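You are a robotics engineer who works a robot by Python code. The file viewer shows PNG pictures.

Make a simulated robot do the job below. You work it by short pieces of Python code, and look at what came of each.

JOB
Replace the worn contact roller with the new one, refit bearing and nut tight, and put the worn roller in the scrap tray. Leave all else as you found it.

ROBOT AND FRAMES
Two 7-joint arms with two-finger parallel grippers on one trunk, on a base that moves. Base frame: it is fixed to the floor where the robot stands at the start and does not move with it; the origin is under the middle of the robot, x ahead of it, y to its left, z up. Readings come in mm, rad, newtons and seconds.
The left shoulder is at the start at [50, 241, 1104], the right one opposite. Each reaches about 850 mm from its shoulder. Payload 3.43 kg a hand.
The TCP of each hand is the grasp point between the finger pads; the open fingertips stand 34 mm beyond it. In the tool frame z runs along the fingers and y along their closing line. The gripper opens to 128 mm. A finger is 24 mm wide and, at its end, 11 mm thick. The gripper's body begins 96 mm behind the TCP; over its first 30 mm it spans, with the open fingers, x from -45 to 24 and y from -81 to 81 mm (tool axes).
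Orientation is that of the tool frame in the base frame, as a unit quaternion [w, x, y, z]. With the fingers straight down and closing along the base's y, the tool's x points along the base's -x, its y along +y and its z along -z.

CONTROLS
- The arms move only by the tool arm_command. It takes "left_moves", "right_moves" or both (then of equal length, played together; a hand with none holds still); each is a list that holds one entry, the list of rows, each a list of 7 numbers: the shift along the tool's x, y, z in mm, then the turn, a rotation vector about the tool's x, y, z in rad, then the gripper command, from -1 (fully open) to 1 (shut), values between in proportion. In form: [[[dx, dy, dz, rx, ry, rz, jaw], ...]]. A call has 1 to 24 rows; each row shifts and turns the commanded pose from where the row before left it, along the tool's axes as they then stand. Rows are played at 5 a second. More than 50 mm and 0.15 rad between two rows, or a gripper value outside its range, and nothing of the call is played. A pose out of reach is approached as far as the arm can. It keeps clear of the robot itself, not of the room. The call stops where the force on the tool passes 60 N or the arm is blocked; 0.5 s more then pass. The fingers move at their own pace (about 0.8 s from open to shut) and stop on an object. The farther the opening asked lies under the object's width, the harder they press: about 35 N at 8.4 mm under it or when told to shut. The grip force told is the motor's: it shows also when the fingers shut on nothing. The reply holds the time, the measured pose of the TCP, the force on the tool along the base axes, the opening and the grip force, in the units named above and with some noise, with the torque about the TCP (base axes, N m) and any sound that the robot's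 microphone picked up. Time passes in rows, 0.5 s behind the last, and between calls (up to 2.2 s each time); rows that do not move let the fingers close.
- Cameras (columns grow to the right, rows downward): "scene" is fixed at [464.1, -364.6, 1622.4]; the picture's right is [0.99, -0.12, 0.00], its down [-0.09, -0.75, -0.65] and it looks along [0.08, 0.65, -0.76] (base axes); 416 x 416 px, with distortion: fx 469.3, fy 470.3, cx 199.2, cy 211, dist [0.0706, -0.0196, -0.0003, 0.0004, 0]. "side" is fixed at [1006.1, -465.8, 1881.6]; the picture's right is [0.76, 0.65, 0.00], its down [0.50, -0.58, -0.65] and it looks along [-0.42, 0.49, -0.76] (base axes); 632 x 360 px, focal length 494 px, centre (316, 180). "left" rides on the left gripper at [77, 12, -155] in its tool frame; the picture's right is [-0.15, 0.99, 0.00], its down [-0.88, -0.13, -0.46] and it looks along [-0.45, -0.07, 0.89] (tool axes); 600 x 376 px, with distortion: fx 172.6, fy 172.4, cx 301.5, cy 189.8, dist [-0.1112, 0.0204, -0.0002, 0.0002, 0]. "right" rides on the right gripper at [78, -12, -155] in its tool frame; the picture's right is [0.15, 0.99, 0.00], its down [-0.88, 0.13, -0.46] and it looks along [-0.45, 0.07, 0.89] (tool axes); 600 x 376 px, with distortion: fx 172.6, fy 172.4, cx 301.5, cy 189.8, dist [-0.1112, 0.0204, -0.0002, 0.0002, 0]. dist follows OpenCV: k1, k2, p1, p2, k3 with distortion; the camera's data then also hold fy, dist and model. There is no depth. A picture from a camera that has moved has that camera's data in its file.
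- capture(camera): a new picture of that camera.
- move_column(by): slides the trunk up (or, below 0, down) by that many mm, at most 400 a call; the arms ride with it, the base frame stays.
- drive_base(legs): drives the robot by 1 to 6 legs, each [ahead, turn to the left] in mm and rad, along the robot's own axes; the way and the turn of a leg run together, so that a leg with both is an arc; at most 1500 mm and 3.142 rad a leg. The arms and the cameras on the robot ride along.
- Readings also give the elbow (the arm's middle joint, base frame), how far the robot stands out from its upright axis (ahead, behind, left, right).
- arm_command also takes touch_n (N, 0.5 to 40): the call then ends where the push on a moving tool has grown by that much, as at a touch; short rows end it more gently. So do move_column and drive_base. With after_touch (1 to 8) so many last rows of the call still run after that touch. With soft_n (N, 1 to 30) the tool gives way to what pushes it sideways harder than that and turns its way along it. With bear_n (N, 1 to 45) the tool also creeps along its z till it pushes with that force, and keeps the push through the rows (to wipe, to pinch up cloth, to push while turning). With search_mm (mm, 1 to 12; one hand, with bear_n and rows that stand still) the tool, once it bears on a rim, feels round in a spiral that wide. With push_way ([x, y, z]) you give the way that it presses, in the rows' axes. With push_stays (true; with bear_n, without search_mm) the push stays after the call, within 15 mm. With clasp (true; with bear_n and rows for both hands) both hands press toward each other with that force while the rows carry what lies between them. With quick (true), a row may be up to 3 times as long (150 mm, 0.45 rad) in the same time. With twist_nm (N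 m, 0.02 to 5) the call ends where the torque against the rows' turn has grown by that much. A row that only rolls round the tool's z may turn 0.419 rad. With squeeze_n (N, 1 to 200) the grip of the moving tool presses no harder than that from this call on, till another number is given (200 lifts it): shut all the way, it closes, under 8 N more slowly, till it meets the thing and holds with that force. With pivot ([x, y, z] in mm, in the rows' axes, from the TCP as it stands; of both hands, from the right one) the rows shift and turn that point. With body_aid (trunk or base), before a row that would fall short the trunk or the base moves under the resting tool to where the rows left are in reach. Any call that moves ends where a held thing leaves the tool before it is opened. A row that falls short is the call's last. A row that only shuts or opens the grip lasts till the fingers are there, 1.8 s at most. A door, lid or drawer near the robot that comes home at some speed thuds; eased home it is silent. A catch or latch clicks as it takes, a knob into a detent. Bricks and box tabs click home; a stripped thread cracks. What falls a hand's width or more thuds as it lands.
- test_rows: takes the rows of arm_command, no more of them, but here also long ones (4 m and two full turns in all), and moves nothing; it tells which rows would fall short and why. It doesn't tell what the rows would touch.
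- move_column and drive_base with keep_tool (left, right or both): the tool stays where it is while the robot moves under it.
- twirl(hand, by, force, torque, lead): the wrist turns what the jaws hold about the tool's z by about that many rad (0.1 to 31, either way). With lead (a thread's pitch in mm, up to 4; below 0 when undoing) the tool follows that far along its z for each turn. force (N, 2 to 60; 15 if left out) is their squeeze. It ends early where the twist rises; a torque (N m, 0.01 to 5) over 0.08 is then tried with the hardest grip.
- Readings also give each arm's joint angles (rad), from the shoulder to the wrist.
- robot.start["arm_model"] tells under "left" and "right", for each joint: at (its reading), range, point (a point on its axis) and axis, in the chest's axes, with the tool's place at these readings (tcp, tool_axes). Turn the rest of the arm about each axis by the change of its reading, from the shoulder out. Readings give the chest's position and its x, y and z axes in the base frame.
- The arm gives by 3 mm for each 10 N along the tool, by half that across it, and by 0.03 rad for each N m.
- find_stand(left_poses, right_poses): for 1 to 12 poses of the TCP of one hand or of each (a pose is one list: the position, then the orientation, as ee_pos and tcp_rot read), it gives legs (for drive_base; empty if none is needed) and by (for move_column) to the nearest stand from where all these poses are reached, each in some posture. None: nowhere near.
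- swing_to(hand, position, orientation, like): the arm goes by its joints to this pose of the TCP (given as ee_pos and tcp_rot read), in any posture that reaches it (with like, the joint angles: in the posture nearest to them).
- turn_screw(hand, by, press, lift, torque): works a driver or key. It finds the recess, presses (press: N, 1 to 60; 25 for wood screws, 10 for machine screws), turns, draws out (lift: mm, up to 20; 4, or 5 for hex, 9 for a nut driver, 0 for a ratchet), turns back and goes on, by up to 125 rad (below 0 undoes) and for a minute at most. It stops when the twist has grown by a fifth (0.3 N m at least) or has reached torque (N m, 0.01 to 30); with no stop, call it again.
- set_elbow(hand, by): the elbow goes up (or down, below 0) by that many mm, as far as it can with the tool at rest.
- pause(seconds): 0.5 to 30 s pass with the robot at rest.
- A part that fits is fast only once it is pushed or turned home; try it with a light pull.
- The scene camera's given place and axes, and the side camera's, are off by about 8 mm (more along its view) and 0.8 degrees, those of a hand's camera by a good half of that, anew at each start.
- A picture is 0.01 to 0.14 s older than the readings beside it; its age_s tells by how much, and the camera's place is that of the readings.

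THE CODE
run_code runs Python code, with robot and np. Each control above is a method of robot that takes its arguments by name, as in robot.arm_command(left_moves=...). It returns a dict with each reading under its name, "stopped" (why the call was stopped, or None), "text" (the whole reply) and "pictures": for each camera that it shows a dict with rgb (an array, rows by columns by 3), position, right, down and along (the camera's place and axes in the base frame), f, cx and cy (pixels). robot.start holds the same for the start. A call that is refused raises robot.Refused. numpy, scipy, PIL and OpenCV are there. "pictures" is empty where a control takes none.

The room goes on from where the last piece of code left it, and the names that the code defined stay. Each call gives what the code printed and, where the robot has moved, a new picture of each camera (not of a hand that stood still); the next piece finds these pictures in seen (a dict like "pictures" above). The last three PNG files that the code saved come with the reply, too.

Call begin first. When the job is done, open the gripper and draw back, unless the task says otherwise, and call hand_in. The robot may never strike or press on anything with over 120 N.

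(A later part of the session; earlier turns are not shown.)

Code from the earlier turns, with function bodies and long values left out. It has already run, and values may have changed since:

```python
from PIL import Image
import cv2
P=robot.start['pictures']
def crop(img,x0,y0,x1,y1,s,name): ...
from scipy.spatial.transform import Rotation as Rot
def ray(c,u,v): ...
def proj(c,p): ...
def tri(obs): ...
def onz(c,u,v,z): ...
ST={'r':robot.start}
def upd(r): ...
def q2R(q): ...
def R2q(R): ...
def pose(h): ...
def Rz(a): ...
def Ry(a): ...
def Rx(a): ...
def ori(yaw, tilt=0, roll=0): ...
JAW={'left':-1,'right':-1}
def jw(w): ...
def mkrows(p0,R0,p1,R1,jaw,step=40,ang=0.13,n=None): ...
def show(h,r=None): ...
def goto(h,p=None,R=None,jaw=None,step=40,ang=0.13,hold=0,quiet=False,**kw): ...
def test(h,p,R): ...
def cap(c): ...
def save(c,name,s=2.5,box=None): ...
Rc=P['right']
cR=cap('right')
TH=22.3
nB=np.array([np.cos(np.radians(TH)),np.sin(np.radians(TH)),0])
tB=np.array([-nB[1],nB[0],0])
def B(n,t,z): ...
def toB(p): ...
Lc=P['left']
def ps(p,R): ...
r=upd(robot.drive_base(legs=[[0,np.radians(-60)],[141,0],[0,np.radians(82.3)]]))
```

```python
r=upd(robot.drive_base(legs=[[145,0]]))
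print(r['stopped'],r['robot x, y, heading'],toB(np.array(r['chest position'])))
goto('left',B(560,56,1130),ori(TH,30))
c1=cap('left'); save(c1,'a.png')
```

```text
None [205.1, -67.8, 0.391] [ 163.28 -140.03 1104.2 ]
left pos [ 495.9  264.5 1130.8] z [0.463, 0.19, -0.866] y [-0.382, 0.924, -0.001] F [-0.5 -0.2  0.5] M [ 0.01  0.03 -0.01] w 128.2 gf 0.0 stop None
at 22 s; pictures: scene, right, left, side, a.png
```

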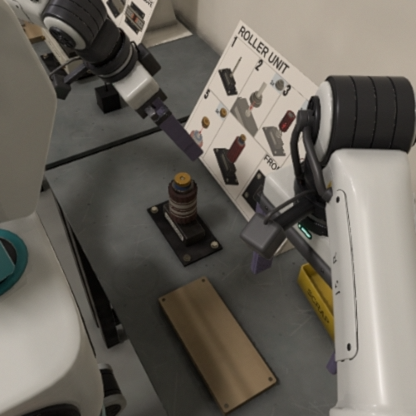

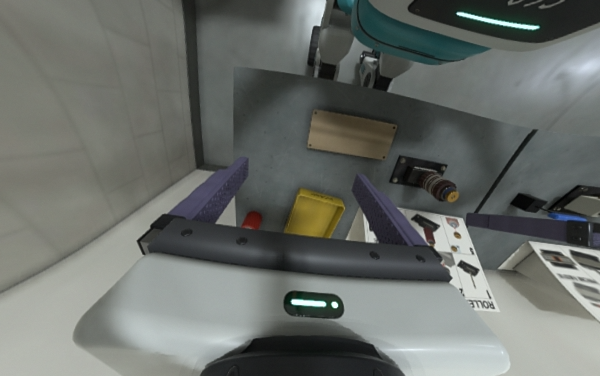

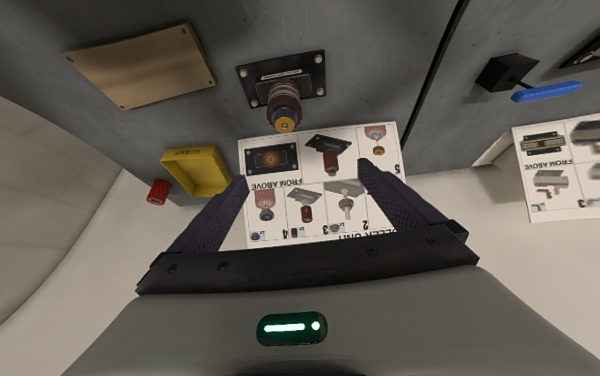

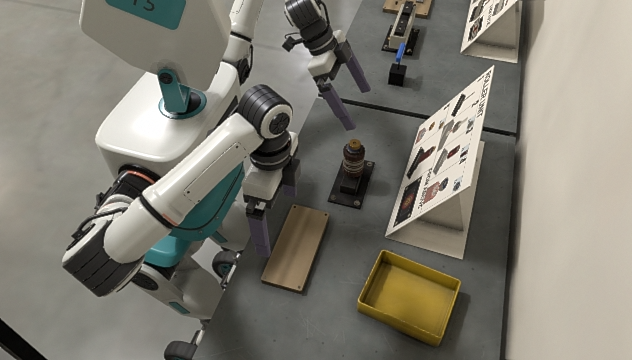

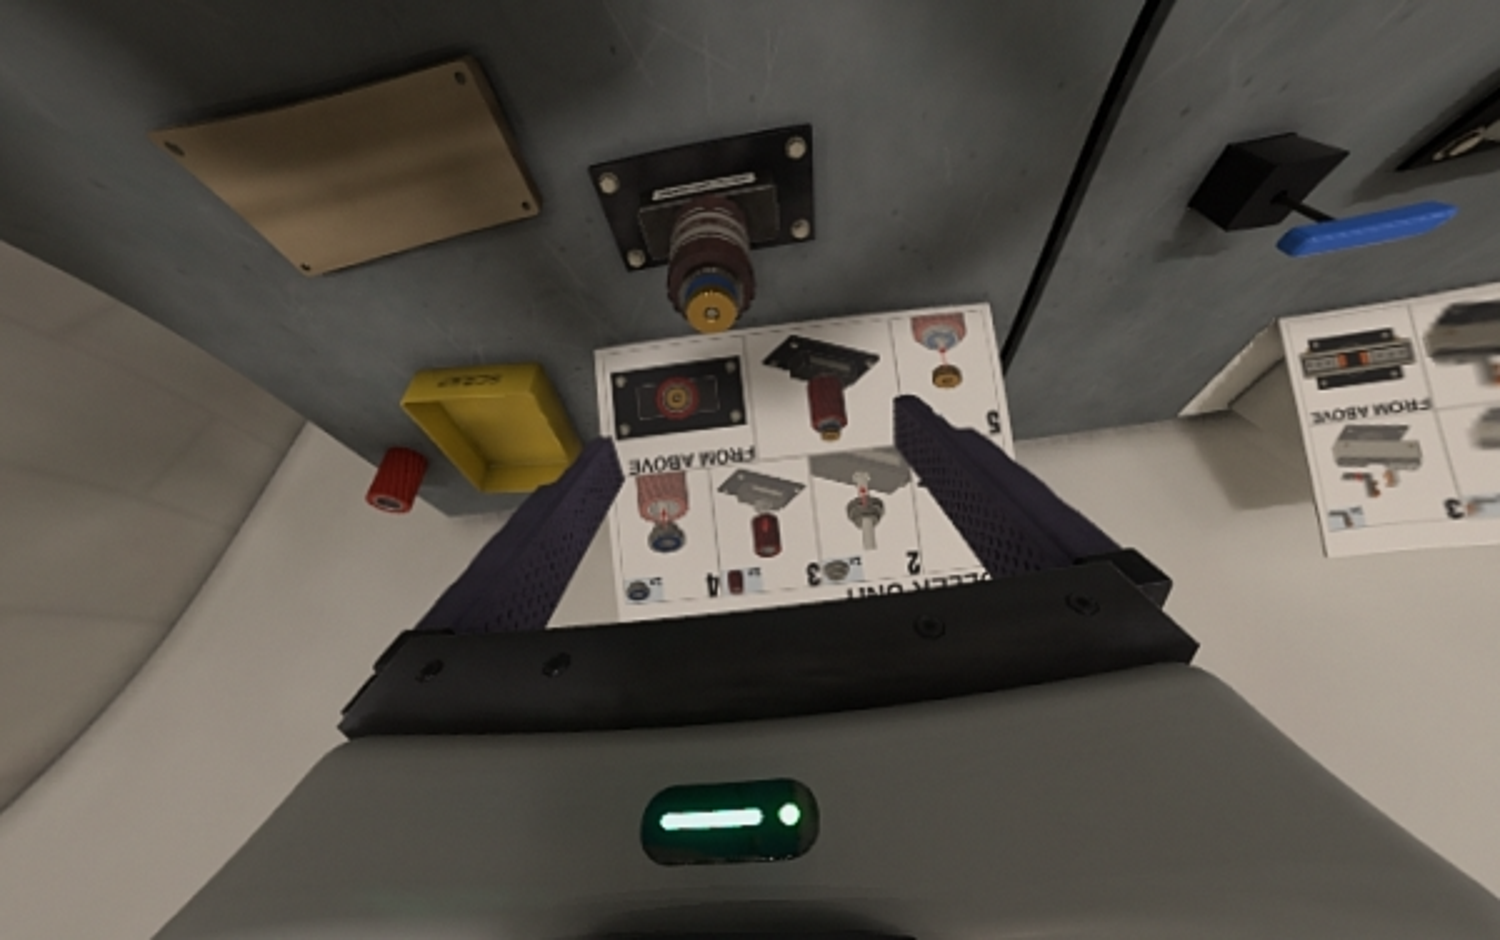

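```python
goto('right',B(470,-400,1150),ori(TH))
views=[]
for p,R in [(B(572,56,1060),ori(TH)),(B(572,56,1060),ori(TH+50)),(B(572,56,1060),ori(TH-50)),(B(590,56,1045),ori(TH,25))]:
    goto('left',p,R,hold=2)
    views.append((cap('left'),pose('left')))
def mosaic(cs,pts,half,s,name,cols=None):
    ims=[]
    for c,p in zip(cs,pts):
        u,v=proj(c,p) if len(p)==3 else p
        x0,y0=int(round(u-half)),int(round(v-half))
        im=Image.fromarray(c['rgb']).crop((x0,y0,x0+2*half,y0+2*half)).resize((2*half*s,2*half*s),Image.BICUBIC)
        ims.append(im); print('origin',x0,y0,'proj',round(u,1),round(v,1))
    cols=cols or len(ims); rows=(len(ims)+cols-1)//cols; w=2*half*s
    M=Image.new('RGB',(w*cols,w*rows))
    for i,im in enumerate(ims): M.paste(im,((i%cols)*w,(i//cols)*w))
    M.save(name)
mosaic([v[0] for v in views],[[508,269,984]]*4,40,8,'a.png',2)
```

```text
right pos [ 585.8 -192.  1149.6] z [0.004, -0.001, -1.0] y [-0.381, 0.925, -0.003] F [0.4 0.3 0.2] M [ 0.02  0.02 -0.01] w 127.9 gf 0.2 stop None
left pos [ 507.5  268.7 1058.9] z [-0.001, 0.004, -1.0] y [-0.381, 0.925, 0.004] F [ 0.8 -0.2 -0.9] M [0.   0.   0.02] w 128.2 gf 0.1 stop None
left pos [ 509.1  268.7 1060.1] z [0.003, 0.002, -1.0] y [-0.951, 0.309, -0.002] F [-0.1  0.1  0.5] M [ 0.    0.   -0.02] w 128.2 gf 0.0 stop None
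left pos [ 507.9  268.7 1060.4] z [-0.001, -0.006, -1.0] y [0.466, 0.885, -0.006] F [-0.2  0.5  0.3] M [ 0.02 -0.02  0.02] w 128.2 gf 0.0 stop None
left pos [ 524.7  277.  1045.9] z [0.391, 0.164, -0.906] y [-0.384, 0.923, 0.001] F [-0.1 -0.1 -0.2] M [ 0.01 -0.01  0.  ] w 128.2 gf 0.0 stop None
origin 262 123 proj 302.4 163.4
origin 263 124 proj 302.8 163.7
origin 262 123 proj 302.1 163.2
origin 256 98 proj 295.6 138.5
at 32 s; pictures: scene, right, left, side, a.png
```

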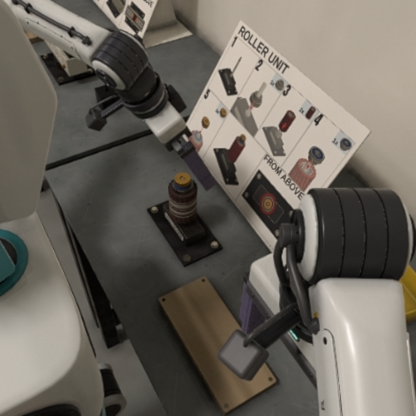

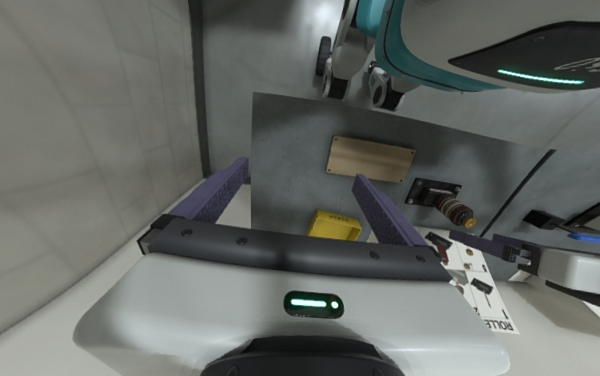

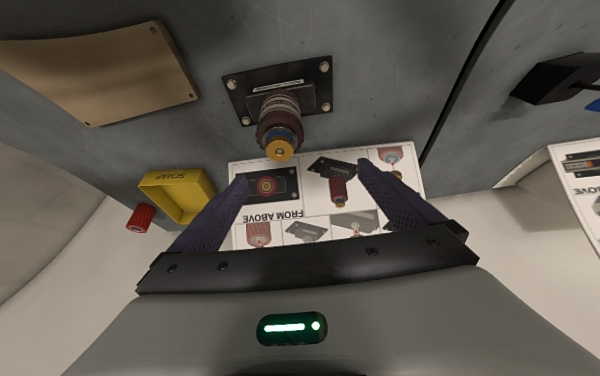

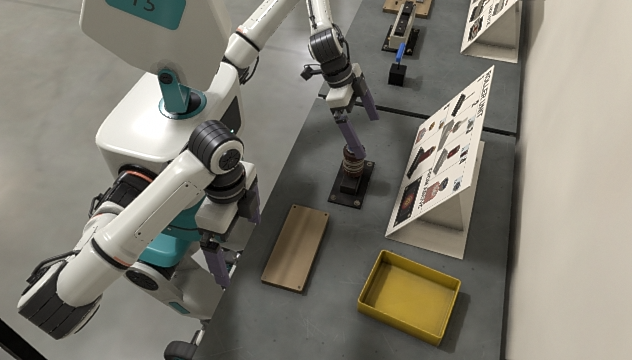

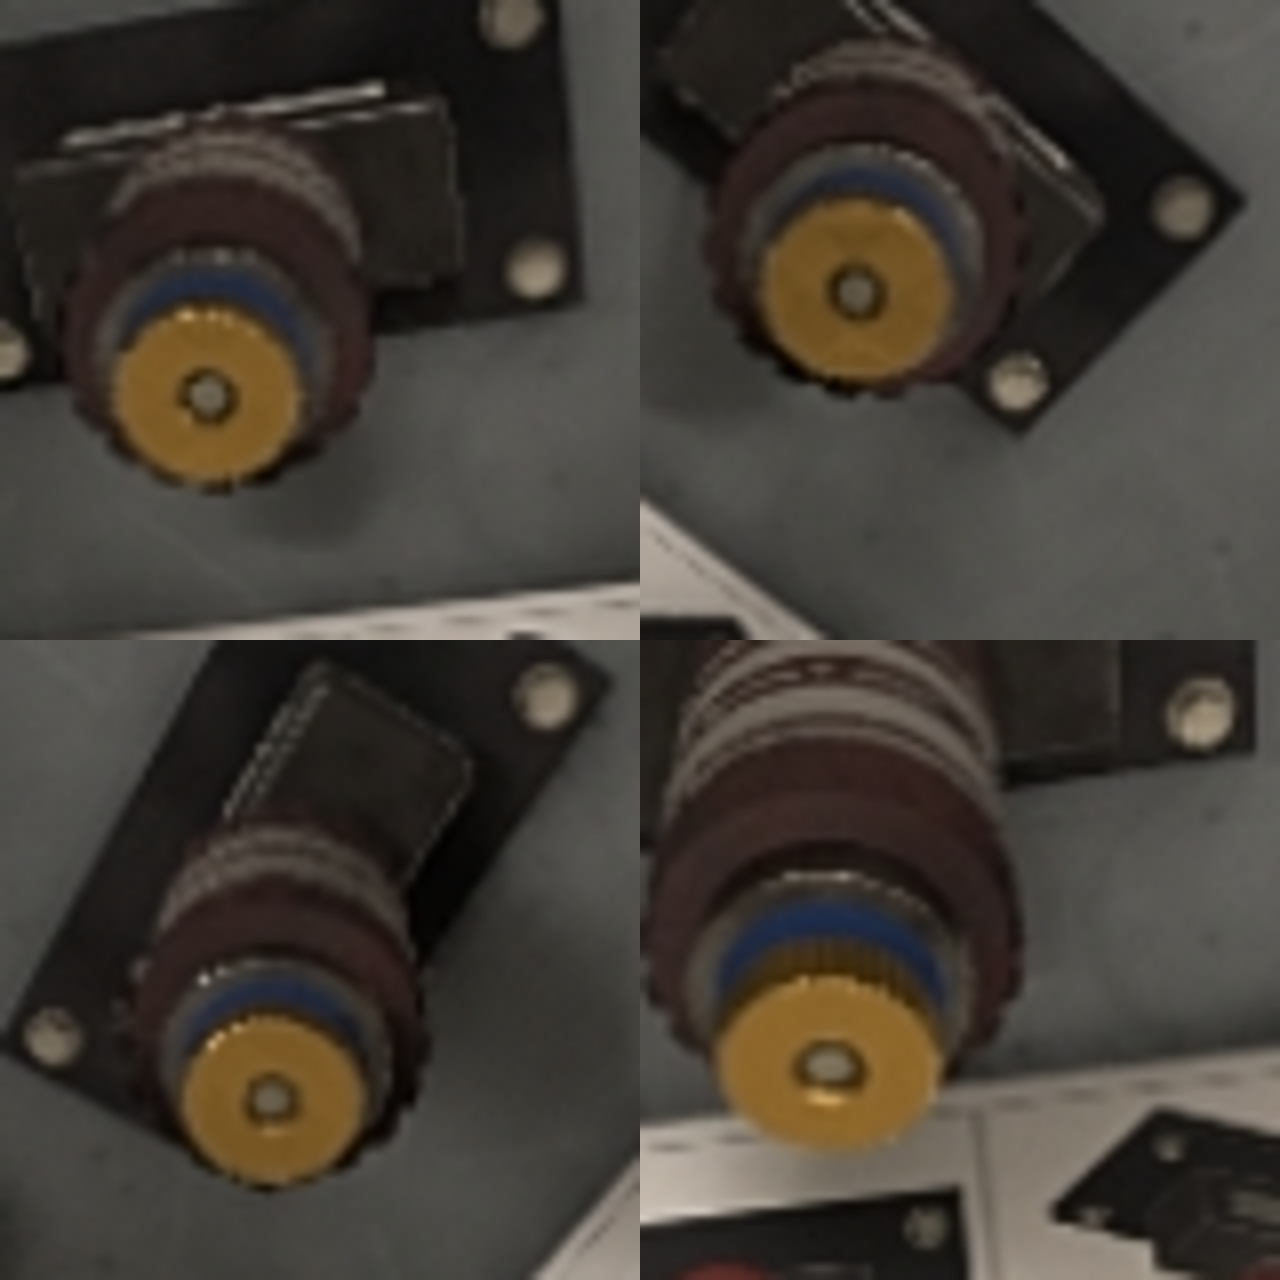

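```python
def mp(o,X,Y,s=8,w=640): return (o[0]+(X%w)/s-0.5,o[1]+(Y%w)/s-0.5)
obs=[(views[0][0],*mp((262,123),208,396)),(views[1][0],*mp((263,124),856,290)),(views[2][0],*mp((262,123),272,1100)),(views[3][0],*mp((256,98),830,1064))]
p,e=tri(obs);print(p,e,toB(p))
p,e=tri(obs[:3]);print(p,e,toB(p))
p,e=tri(obs+[(c1,712/2.5-.5,313/2.5-.5)]);print(p,e,toB(p))
N0=p
d=np.linalg.norm(N0-views[0][0]['position']); print('dist',d,'nut dia',190/8*d/172.6,'bearing',240/8*(d+12)/172.6,'roller',305/8*(d+25)/172.6)
for v in views:
    c=v[0];p,R=v[1]; print(R.T@(c['position']-p),c['age_s'])
```

```text
[518.53 251.3  999.2 ] [0.9, 0.6, 0.9, 1.2] [575.11  35.75 999.2 ]
[ 518.13  251.13 1001.66] [0.4, 0.3, 0.7] [ 574.67   35.74 1001.66]
[518.58 251.21 999.1 ] [0.9, 0.6, 0.9, 1.3, 0.4] [575.12  35.65 999.1 ]
dist 231.72316765501392 nut dia 31.885430079991778 bearing 42.36208012543695 roller 56.7066672470881
[  75.89    9.84 -155.82] 0.046
[  77.32   11.07 -156.78] 0.053
[  76.52   11.34 -156.88] 0.032
[  78.39   11.33 -155.32] 0.04
at 32 s; pictures: none, as the robot has not moved
```

```python
AX=np.array([518.5,251.2,0])
def A(z,dn=0,dt=0): return AX+B(dn,dt,z)
goto('left',A(1150,-30,60),ori(TH))
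def obs_pose(yaw,tilt,back,z):
    d=np.array([np.cos(np.radians(yaw)),np.sin(np.radians(yaw)),0]); return AX-d*back+[0,0,z],ori(yaw,tilt)
for a in (60,75):
    p,R=obs_pose(TH+a,60,120,1020); print(toB(p)); test('right',p,R)
```

```text
left pos [ 468.   294.4 1151.2] z [-0.004, -0.001, -1.0] y [-0.379, 0.925, 0.001] F [ 0.  -0.4  0.4] M [ 0.   -0.03 -0.02] w 128.2 gf 0.1 stop None
[ 515.04  -68.26 1020.  ]
every row is in reach
[ 543.98  -80.25 1020.  ]
every row is in reach
at 33 s; pictures: scene, left, side
```

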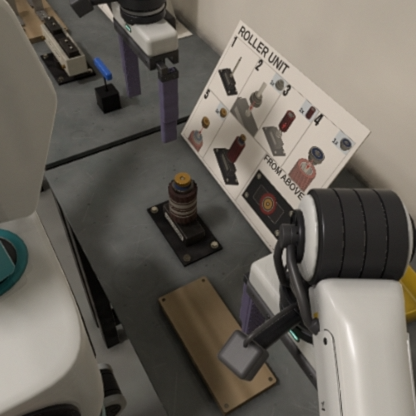

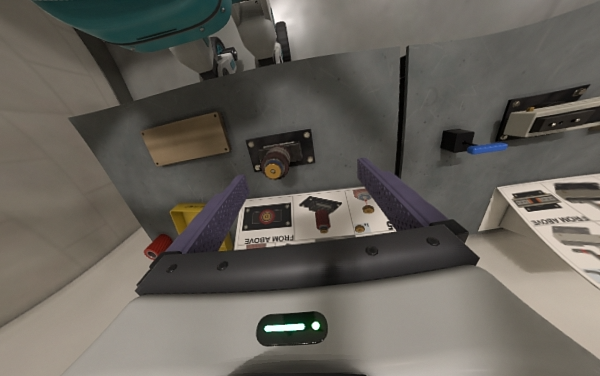

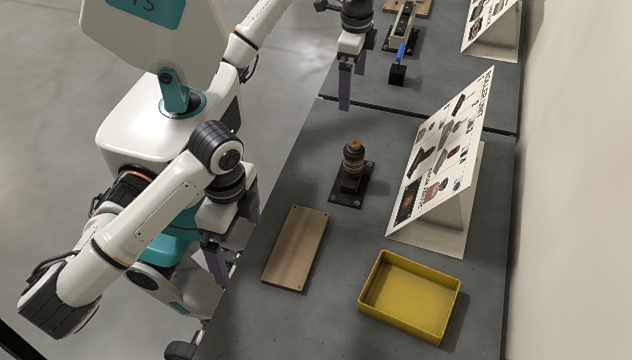

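```python
p,R=obs_pose(TH+70,60,120,1020); goto('right',p,R)
p,R=obs_pose(TH+70,60,50,985); goto('right',p,R,hold=2,step=20)
cs=cap('right'); print(cs['position'])
def rectify(c,center,half_w,half_h,s,name=None,grid=True):
    # vertical plane through center facing the camera; s px per mm
    d=np.array(center)-c['position']; d[2]=0; d/=np.linalg.norm(d); e=np.array([d[1],-d[0],0])
    xs=(np.arange(int(2*half_w*s))+.5)/s-half_w; zs=half_h-(np.arange(int(2*half_h*s))+.5)/s
    Pp=np.array(center)[None,None]+xs[None,:,None]*e+zs[:,None,None]*np.array([0,0,1.])
    out=warp(c,Pp)
    if grid:
        for z in range(int(np.ceil((center[2]-half_h)/10))*10,int(center[2]+half_h),10):
            y=int((center[2]+half_h-z)*s); cv2.line(out,(0,y),(30,y),(0,255,0),1); cv2.line(out,(out.shape[1]-30,y),(out.shape[1],y),(0,255,0),1); cv2.putText(out,str(z),(32,y+4),0,0.45,(0,255,0),1)
        for x in range(-int(half_w//10)*10,int(half_w)+1,10):
            X=int((x+half_w)*s); cv2.line(out,(X,0),(X,25 if x else 50),(0,255,0),1);cv2.line(out,(X,out.shape[0]),(X,out.shape[0]-(25 if x else 50)),(0,255,0),1)
    if name: Image.fromarray(out).save(name)
    return out
def warp(c,Pp,gain=1.4):
    q=Pp-c['position']; x,y,z=q@c['right'],q@c['down'],q@c['along']; x=x/z;y=y/z
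    if 'dist' in c:
        k1,k2,p1,p2,k3=c['dist']; r2=x*x+y*y; sc=1+k1*r2+k2*r2*r2
        x,y=x*sc+2*p1*x*y+p2*(r2+2*x*x),y*sc+p1*(r2+2*y*y)+2*p2*x*y
    out=cv2.remap(np.ascontiguousarray(c['rgb']),(c['f']*x+c['cx']).astype('f4'),(c.get('fy',c['f'])*y+c['cy']).astype('f4'),cv2.INTER_CUBIC)
    return (255*np.clip(out/255.,0,1)**(1/gain)).astype('u1')
rectify(cs,A(925),70,95,6,'a.png');
```

```text
right pos [ 524.4  130.  1021.1] z [-0.034, 0.866, -0.499] y [-0.999, -0.039, 0.0] F [-0.2 -0.5 -0.4] M [ 0.01 -0.01  0.  ] w 127.9 gf 0.0 stop None
right pos [521.5 203.5 985.2] z [-0.03, 0.866, -0.5] y [-0.999, -0.034, 0.002] F [-0.4 -0.8 -0.9] M [-0.02  0.03  0.  ] w 127.9 gf 0.1 stop None
[538.6  30.4 995.5]
at 37 s; pictures: scene, right, side, a.png
```

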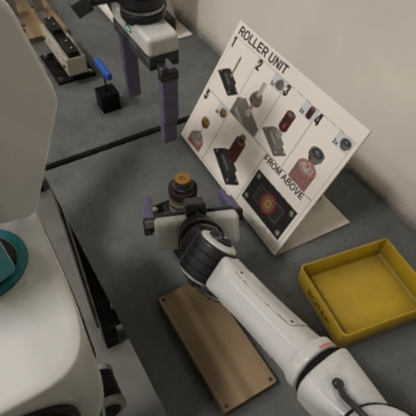

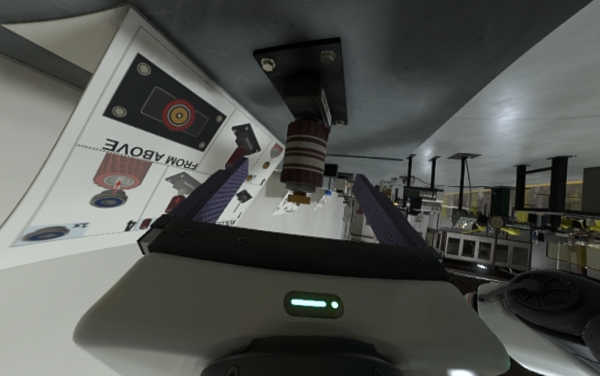

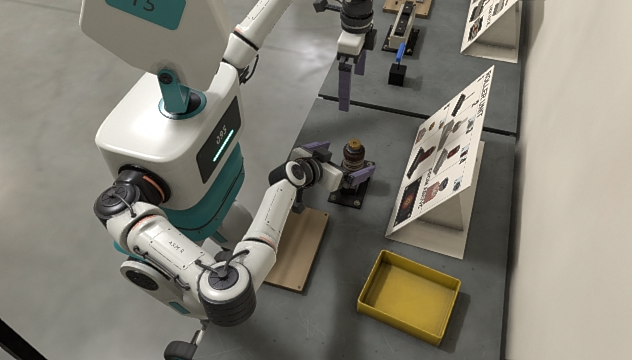

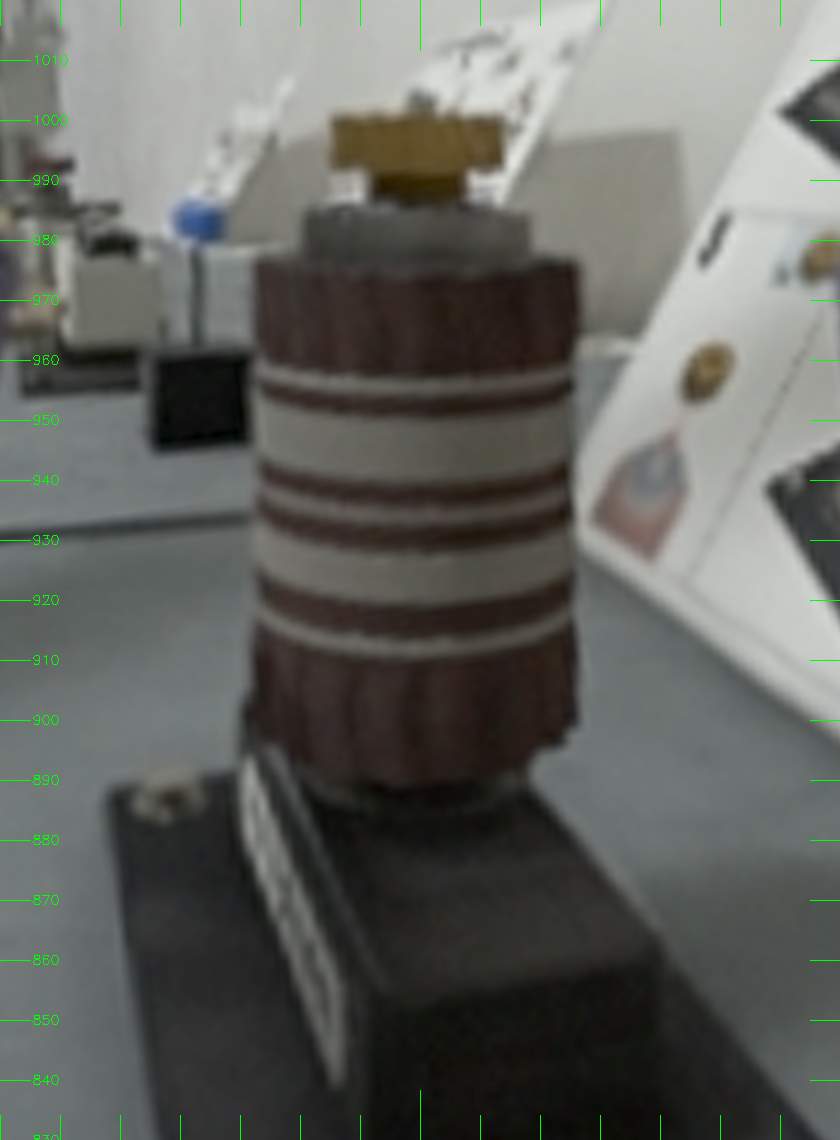

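```python
OBS=obs_pose(TH+70,60,85,985)
goto('right',*OBS,step=20)
goto('left',A(1100),ori(TH),jaw=jw(50))
goto('left',A(1050),ori(TH),step=15,hold=2)
goto('left',A(1045),ori(TH),step=15,hold=2)
cs=cap('right'); rectify(cs,A(1000),70,60,7,'a.png');
cl=cap('left'); save(cl,'b.png',7,(230,120,370,240))
print(ST['r']['text'])
```

```text
right pos [520.8 167.  984.1] z [-0.041, 0.865, -0.5] y [-0.999, -0.046, 0.001] F [-0.1  0.  -0.1] M [0.01 0.01 0.  ] w 127.9 gf 0.1 stop None
left pos [ 517.8  252.  1098.1] z [0.001, 0.004, -1.0] y [-0.379, 0.925, 0.004] F [-0.6  0.8 -1. ] M [0.01 0.   0.02] w 49.8 gf 0.1 stop None
left pos [ 519.7  250.9 1050.2] z [0.004, 0.003, -1.0] y [-0.379, 0.925, 0.001] F [0.5 0.4 0.2] M [ 0.02 -0.02  0.  ] w 49.8 gf 0.1 stop None
left pos [ 518.1  251.2 1045.7] z [-0.005, -0.007, -1.0] y [-0.382, 0.924, -0.005] F [ 0.2 -1.4 -0.4] M [ 0.02 -0.01  0.01] w 49.8 gf 0.0 stop None
clock: 41.2
left_ee_pos: [518.1, 251.2, 1045.7]
left_tcp_rot: [-0.003, -0.195, 0.981, -0.003]
left_ft_force: [0.2, -1.4, -0.4]
left_mean force: [-0.22, -0.12, 0.04]
left_moment: [0.02, -0.01, 0.01]
left_gripper_width: 49.8
left_finger_force: 0.0
left_joint angles: [-0.789, 2.478, 1.143, 1.799, 2.178, -1.546, 0.995]
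left_elbow: [262.1, 407.0, 1278.9]
right_ee_pos: [521.1, 166.8, 984.5]
right_tcp_rot: [-0.345, 0.626, -0.599, -0.362]
right_ft_force: [-0.3, -0.1, -0.4]
right_mean force: [-0.03, 0.02, -0.21]
right_moment: [0.0, -0.01, 0.0]
right_gripper_width: 127.9
right_finger_force: 0.0
right_joint angles: [1.747, 0.579, -1.751, 2.244, -2.269, 0.538, -2.232]
right_elbow: [646.5, -312.7, 1149.3]
left joints allow a turn about the tool's z of: [4.014, -2.094]
trunk travel left (down, up): [-275.0, 126.0]
robot x, y, heading: [202.3, -67.1, 0.39]
stands out: [466.0, 280.0, 488.0, 456.0]
chest position: [203.5, -68.8, 1103.9]
chest axes: [[0.925, 0.38, 0.0001], [-0.38, 0.925, 0.0001], [-0.0001, -0.0001, 1.0]]
at 41 s; pictures: scene, right, left, side, a.png, b.png
```

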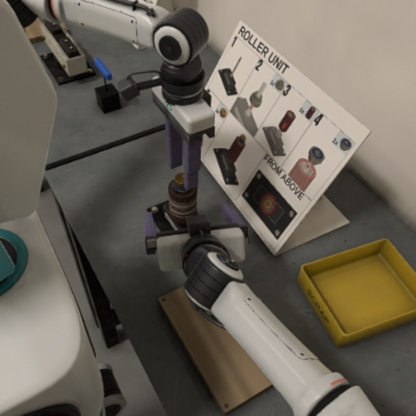

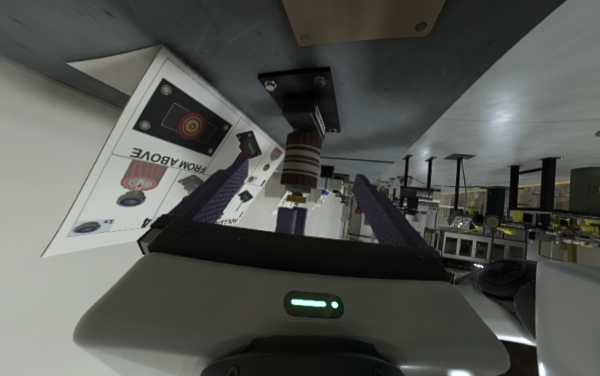

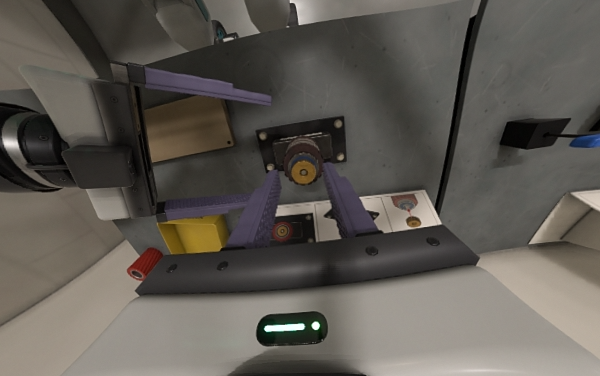

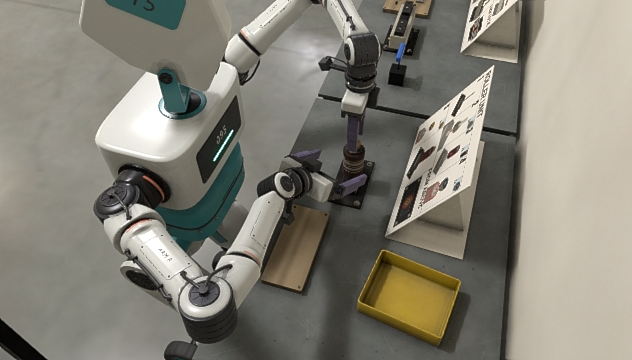

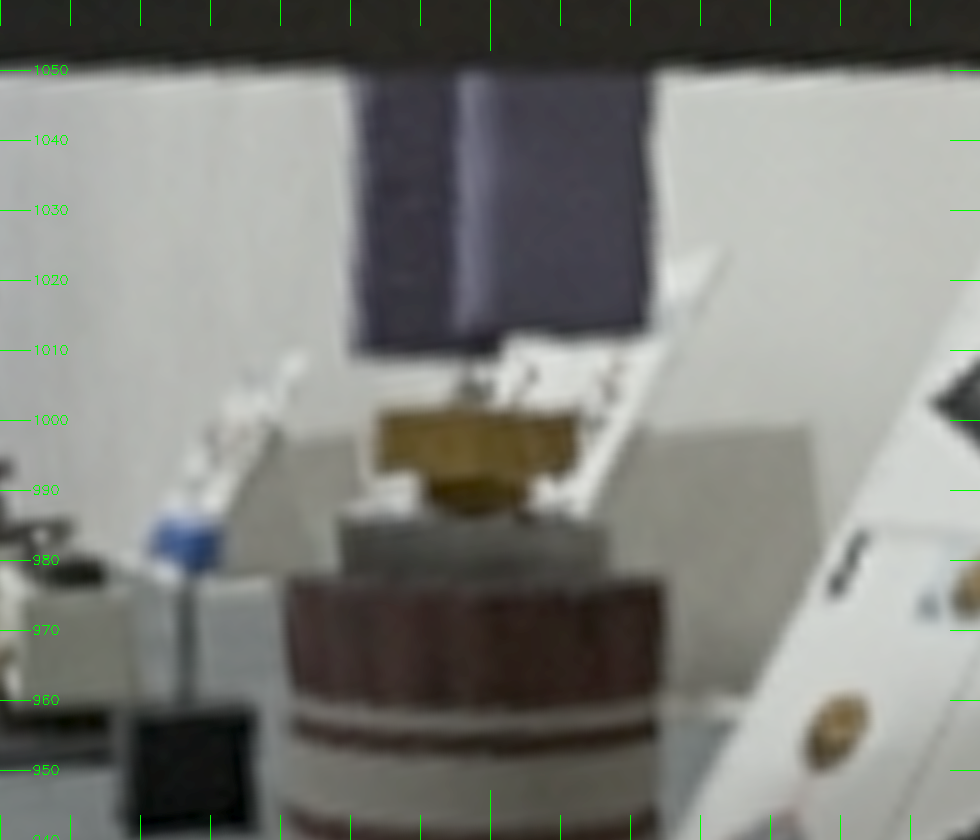

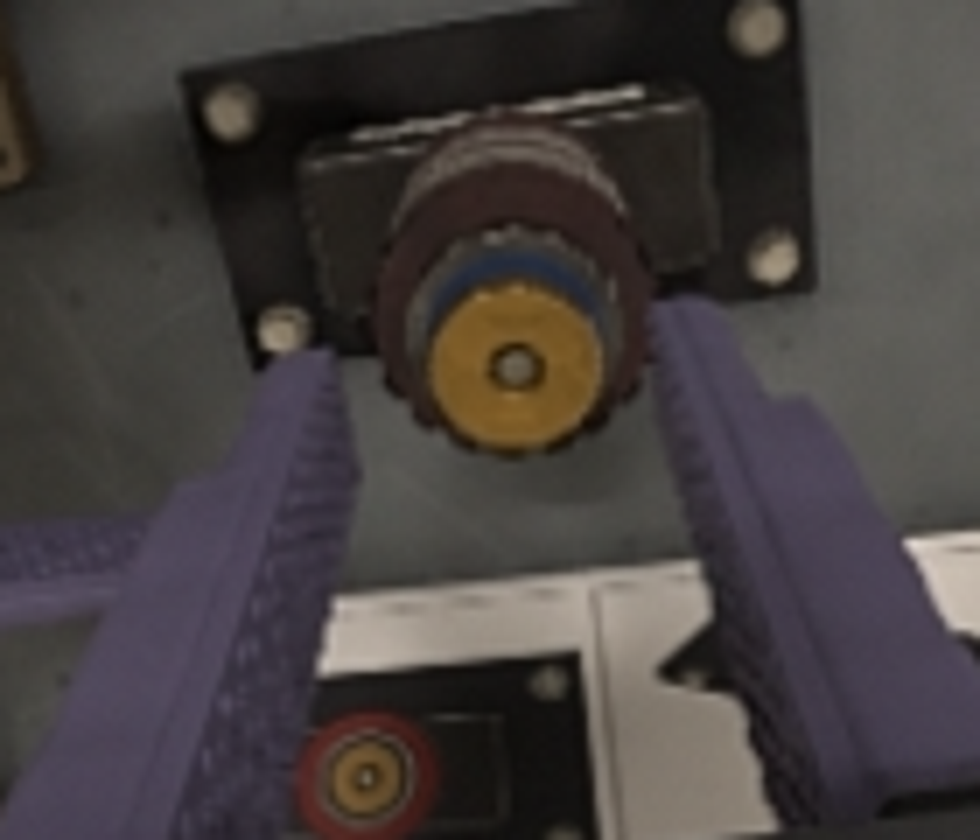

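```python
def avg(h,n=8,verbose=False):
    ps_,qs,fs,ms=[],[],[],[]
    for i in range(n):
        r=upd(robot.pause(seconds=0.5)); ps_.append(r[h+'_ee_pos']); qs.append(q2R(r[h+'_tcp_rot'])); fs.append(r.get(h+'_mean force',r[h+'_ft_force'])); ms.append(r[h+'_moment'])
    Rm=Rot.from_matrix(np.array(qs)).mean().as_matrix()
    if verbose: print(np.array(ps_).std(0),np.array([Rot.from_matrix(Rm.T@q).as_rotvec() for q in qs]).std(0)*1000,np.array(fs).std(0))
    return np.mean(ps_,0),Rm,np.mean(fs,0),np.mean(ms,0)
def rep(h,n=8,ref=None):
    p,R,F,M=avg(h,n); r=ST['r']
    print(h,'p',p,'dB',toB(p-AX),'z',np.round(R[:,2],4).tolist(),'yaw',round(np.degrees(np.arctan2(-R[0,1],R[1,1]))-TH,1),'F_B',toB(F),'M',np.round(M,3).tolist(),'w',r[h+'_gripper_width'],'gf',r[h+'_finger_force'])
    return p,R,F,M
print(avg('left',12,True)[0])
for i in range(3):
    upd(robot.arm_command(left_moves=[[[0,0,0,0,0,0,JAW['left']]]*2])); rep('left')
```

```text
[0.   0.   0.04] [0.99 0.89 0.54] [0.23 0.12 0.16]
[ 518.3   251.2  1045.82]
left p [ 518.3  251.2 1045.8] dB [  -0.19    0.08 1045.8 ] z [-0.0035, -0.0027, -1.0] yaw 0.1 F_B [-0.07 -0.07  0.06] M [0.001, -0.014, -0.014] w 49.8 gf 0.0
left p [ 518.3  251.2 1045.8] dB [  -0.19    0.08 1045.8 ] z [-0.0035, -0.0027, -1.0] yaw 0.1 F_B [0.15 0.02 0.06] M [-0.008, -0.006, 0.006] w 49.8 gf 0.1
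left p [ 518.3  251.2 1045.8] dB [  -0.19    0.08 1045.8 ] z [-0.0035, -0.0027, -1.0] yaw 0.1 F_B [0.12 0.05 0.09] M [0.002, 0.002, -0.009] w 49.8 gf 0.1
at 61 s; pictures: scene, side
```

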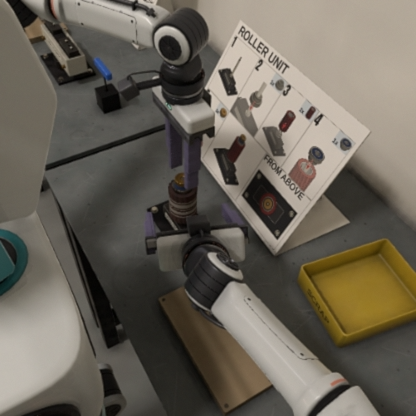

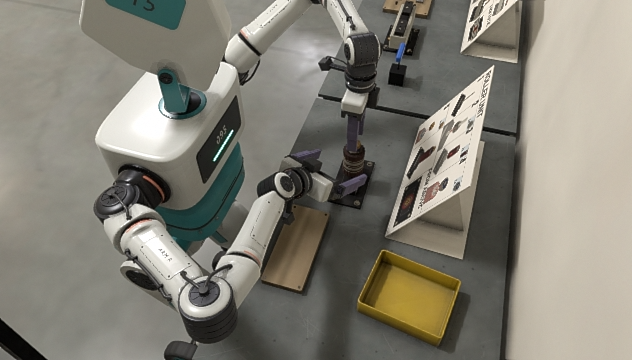

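```python
def fine(h,p,R,tol=0.3,atol=0.003,it=4,step=15,**kw):
    p=np.array(p,float)
    for i in range(it):
        r=goto(h,p,R,step=step,hold=1,quiet=True,**kw)
        if r['stopped']: print('STOP',r['stopped']); break
        upd(robot.pause(seconds=0.5))
        q,Q=pose(h); e=np.linalg.norm(q-p); a=np.linalg.norm(Rot.from_matrix(Q.T@R).as_rotvec())
        if e<tol and a<atol: break
    print('fine',i+1,'err',toB(q-p),round(a,4))
def grip(h,j,n=3,**kw):
    JAW[h]=j
    r=upd(robot.arm_command(**{h+'_moves':[[[0,0,0,0,0,0,j]]*n]},**kw))
    if r['stopped']: print('STOP',r['stopped'])
    return r
fine('left',A(1023),ori(TH)); rep('left',3)
grip('left',1,6,squeeze_n=15); rep('left',4)
cs=cap('right'); rectify(cs,A(1000),70,60,7,'a.png');
cl=cap('left'); save(cl,'b.png',7,(230,120,370,240))
```

```text
fine 4 err [ 1.22 -0.18  0.7 ] 0.006
left p [ 519.7  251.4 1023.7] dB [   1.19   -0.27 1023.7 ] z [0.0059, 0.0012, -1.0] yaw -0.0 F_B [ 0.06  0.04 -0.02] M [0.003, 0.003, 0.0] w 49.8 gf 0.1
left p [ 519.1  253.7 1023.1] dB [   1.5     2.09 1023.1 ] z [0.002, 0.0004, -1.0] yaw -0.0 F_B [-1.16  3.21  0.51] M [0.122, 0.055, -0.015] w 28.6 gf 13.7
at 72 s; pictures: scene, left, side, a.png, b.png
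```

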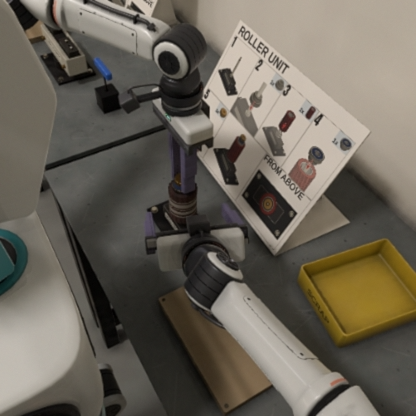

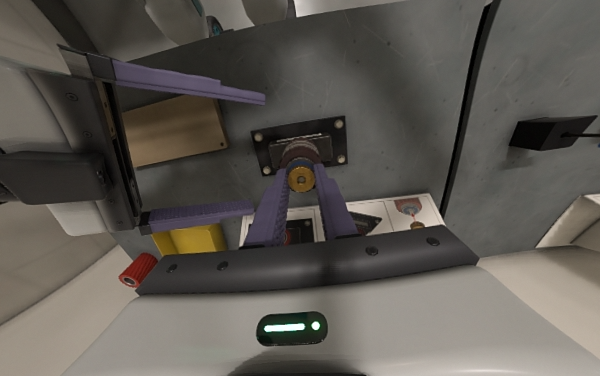

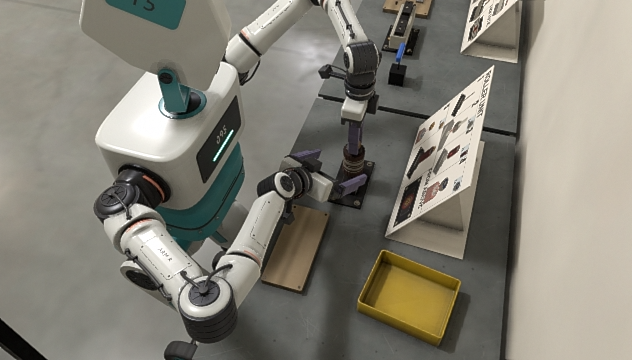

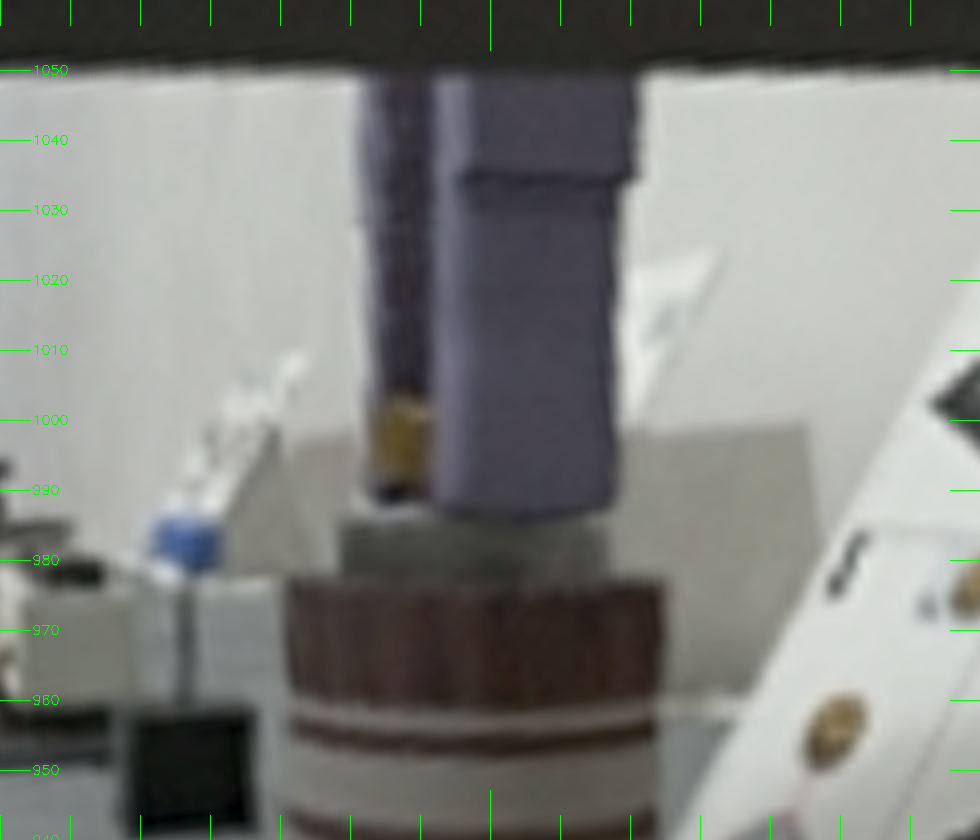

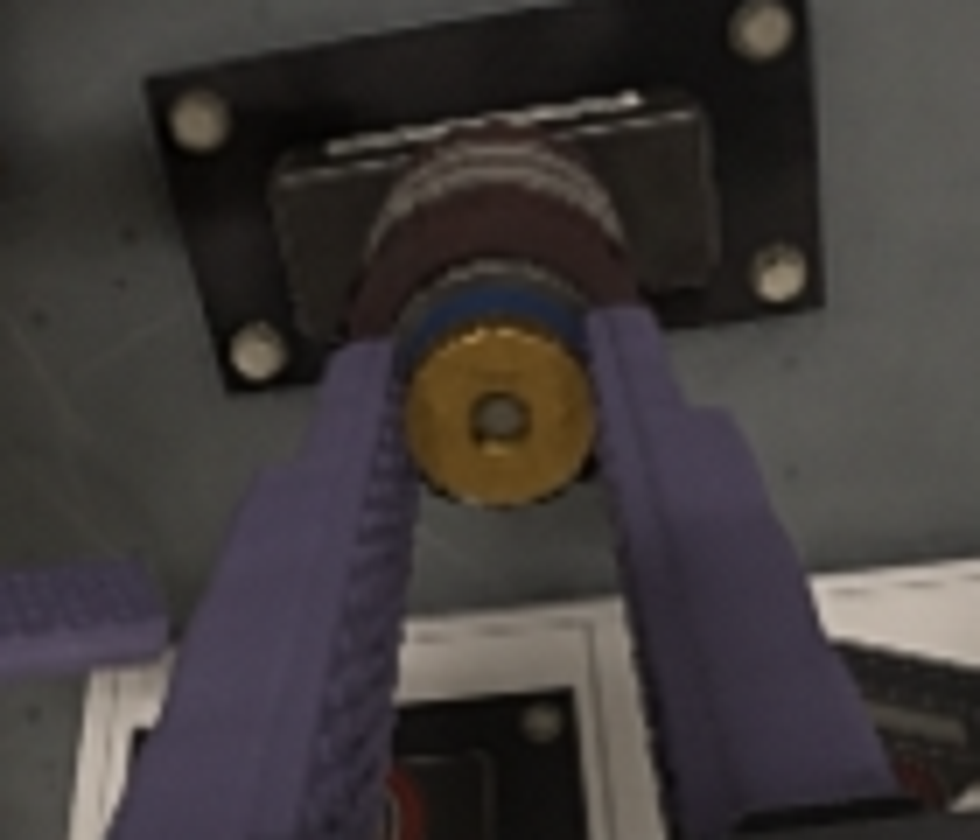

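```python
def nudge(h,d,rv=None,n=1,hold=1,**kw):
    # d, rv in base axes, relative to commanded pose
    p0,R0=pose(h); R1=R0 if rv is None else Rot.from_rotvec(rv).as_matrix()@R0
    rows=mkrows(p0,R0,p0+np.array(d,float),R1,JAW[h],n=n)+[[0,0,0,0,0,0,JAW[h]]]*hold
    r=upd(robot.arm_command(**{h+'_moves':[rows]},**kw))
    if r['stopped']: print('STOP',r['stopped'])
    return r
def fine(h,p,R,tol=0.4,atol=0.004,it=4,step=15,g=0.5,**kw):
    p=np.array(p,float)
    r=goto(h,p,R,step=step,hold=1,quiet=True,**kw)
    if r['stopped']: print('STOP',r['stopped']); return
    for i in range(it+1):
        upd(robot.pause(seconds=0.5))
        q,Q=pose(h); e=np.linalg.norm(q-p); rv=Rot.from_matrix(R@Q.T).as_rotvec(); a=np.linalg.norm(rv)
        if (e<tol and a<atol) or i==it: break
        nudge(h,g*(p-q),g*rv)
    print('fine',i,'err',toB(q-p),round(a,4))
grip('left',jw(50),4)
fine('left',A(1023.5,0,2.1),ori(TH-90)); rep('left',2)
grip('left',1,6,squeeze_n=15); rep('left',4)
cs=cap('right'); rectify(cs,A(1000),70,60,7,'a.png');
cl=cap('left'); save(cl,'b.png',7,(230,120,370,240))
```

```text
fine 4 err [ 0.09  0.24 -0.2 ] 0.005
left p [ 517.7  253.4 1023.3] dB [   0.09    2.34 1023.3 ] z [0.0022, -0.0039, -1.0] yaw -90.1 F_B [-0.   -0.   -0.02] M [-0.01, -0.02, -0.005] w 49.9 gf 0.0
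left p [ 517.   252.  1022.9] dB [  -1.08    1.31 1022.9 ] z [0.0011, 0.0017, -1.0] yaw -90.1 F_B [-2.6   0.94  0.06] M [0.01, -0.015, -0.002] w 28.7 gf 13.6
at 86 s; pictures: scene, left, side, a.png, b.png
```

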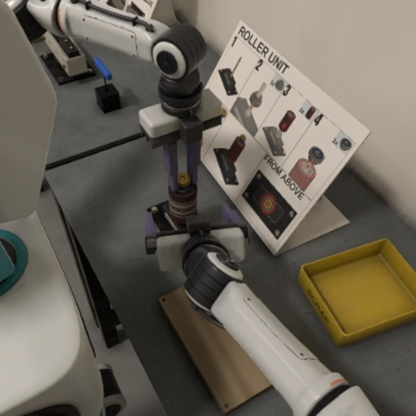

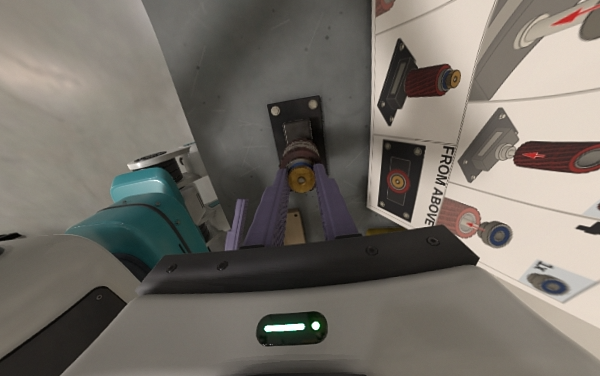

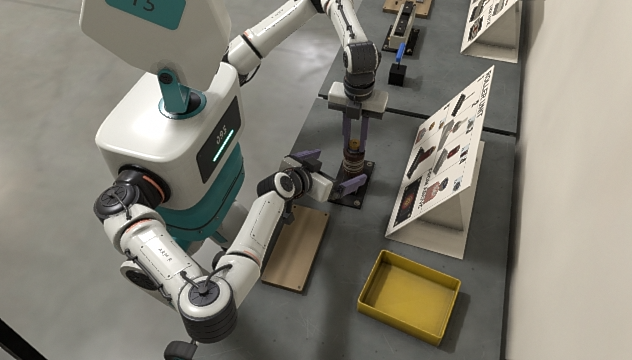

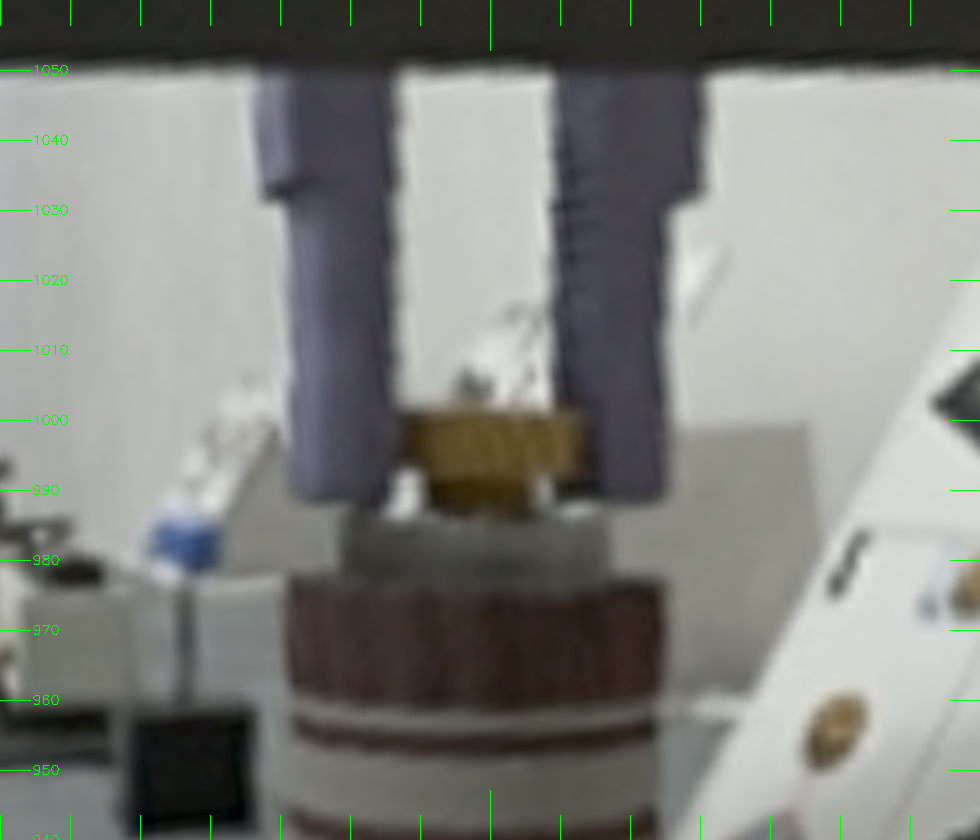

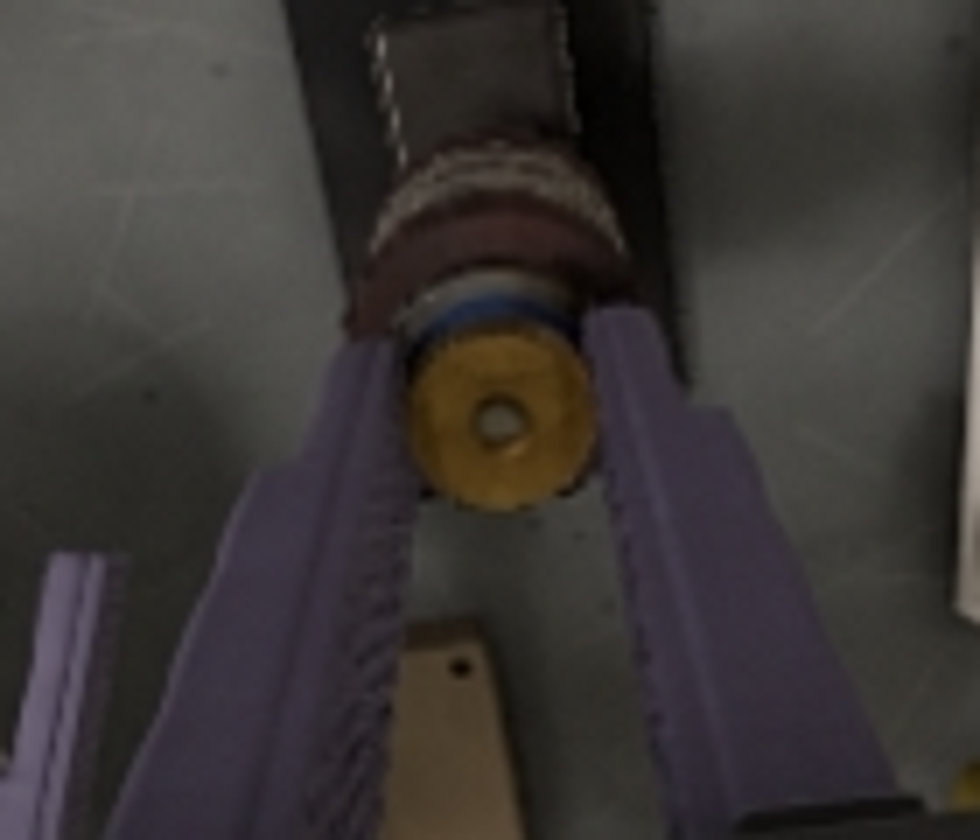

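```python
AX=AX+B(-1.4,2.4,0); print(AX)
grip('left',jw(42),4)
fine('left',A(1023.3),ori(TH-90))
grip('left',1,6,squeeze_n=200); rep('left',2)
for i in range(10):
    r=upd(robot.arm_command(left_moves=[[[0,0,0,0,0,-0.015,1]]]))
    p,R=pose('left'); print(i,round(np.degrees(np.arctan2(-R[0,1],R[1,1]))-TH,2),r['left_moment'],r['left_ft_force'],r['left_gripper_width'],r['left_finger_force'],r['stopped'])
```

```text
[516.29 252.89   0.  ]
fine 4 err [ 0.26 -0.96  0.4 ] 0.0067
left p [ 516.7  252.8 1023.3] dB [   0.34   -0.24 1023.3 ] z [0.0044, -0.0006, -1.0] yaw -90.1 F_B [ 2.27 -1.2   0.12] M [-0.005, 0.01, -0.01] w 28.1 gf 34.9
0 -89.71 [0.01, 0.02, -0.26] [1.6, 1.1, 0.3] 28.1 34.5 None
1 -89.2 [-0.04, 0.01, -0.29] [4.0, -0.5, -0.2] 28.1 34.9 None
2 -88.22 [-0.02, 0.03, -0.26] [3.1, 0.2, -0.4] 28.1 34.8 None
3 -87.55 [0.01, -0.02, -0.31] [2.5, -0.8, 0.8] 28.6 35.3 None
4 -86.31 [0.05, -0.1, -0.33] [3.3, -0.9, -0.2] 28.6 35.5 None
5 -85.74 [-0.05, -0.01, -0.24] [3.7, 1.8, 0.2] 28.6 34.9 None
6 -84.72 [-0.05, 0.01, -0.28] [3.6, -0.3, 0.1] 28.1 35.2 None
7 -83.74 [-0.03, 0.01, -0.23] [2.5, -0.9, -0.4] 28.1 35.3 None
8 -83.07 [0.04, 0.0, -0.28] [3.2, -0.9, -0.1] 28.1 35.4 None
9 -81.79 [0.02, -0.01, -0.2] [4.2, 2.6, 1.7] 28.1 34.9 None
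at 100 s; pictures: scene, left, side
```

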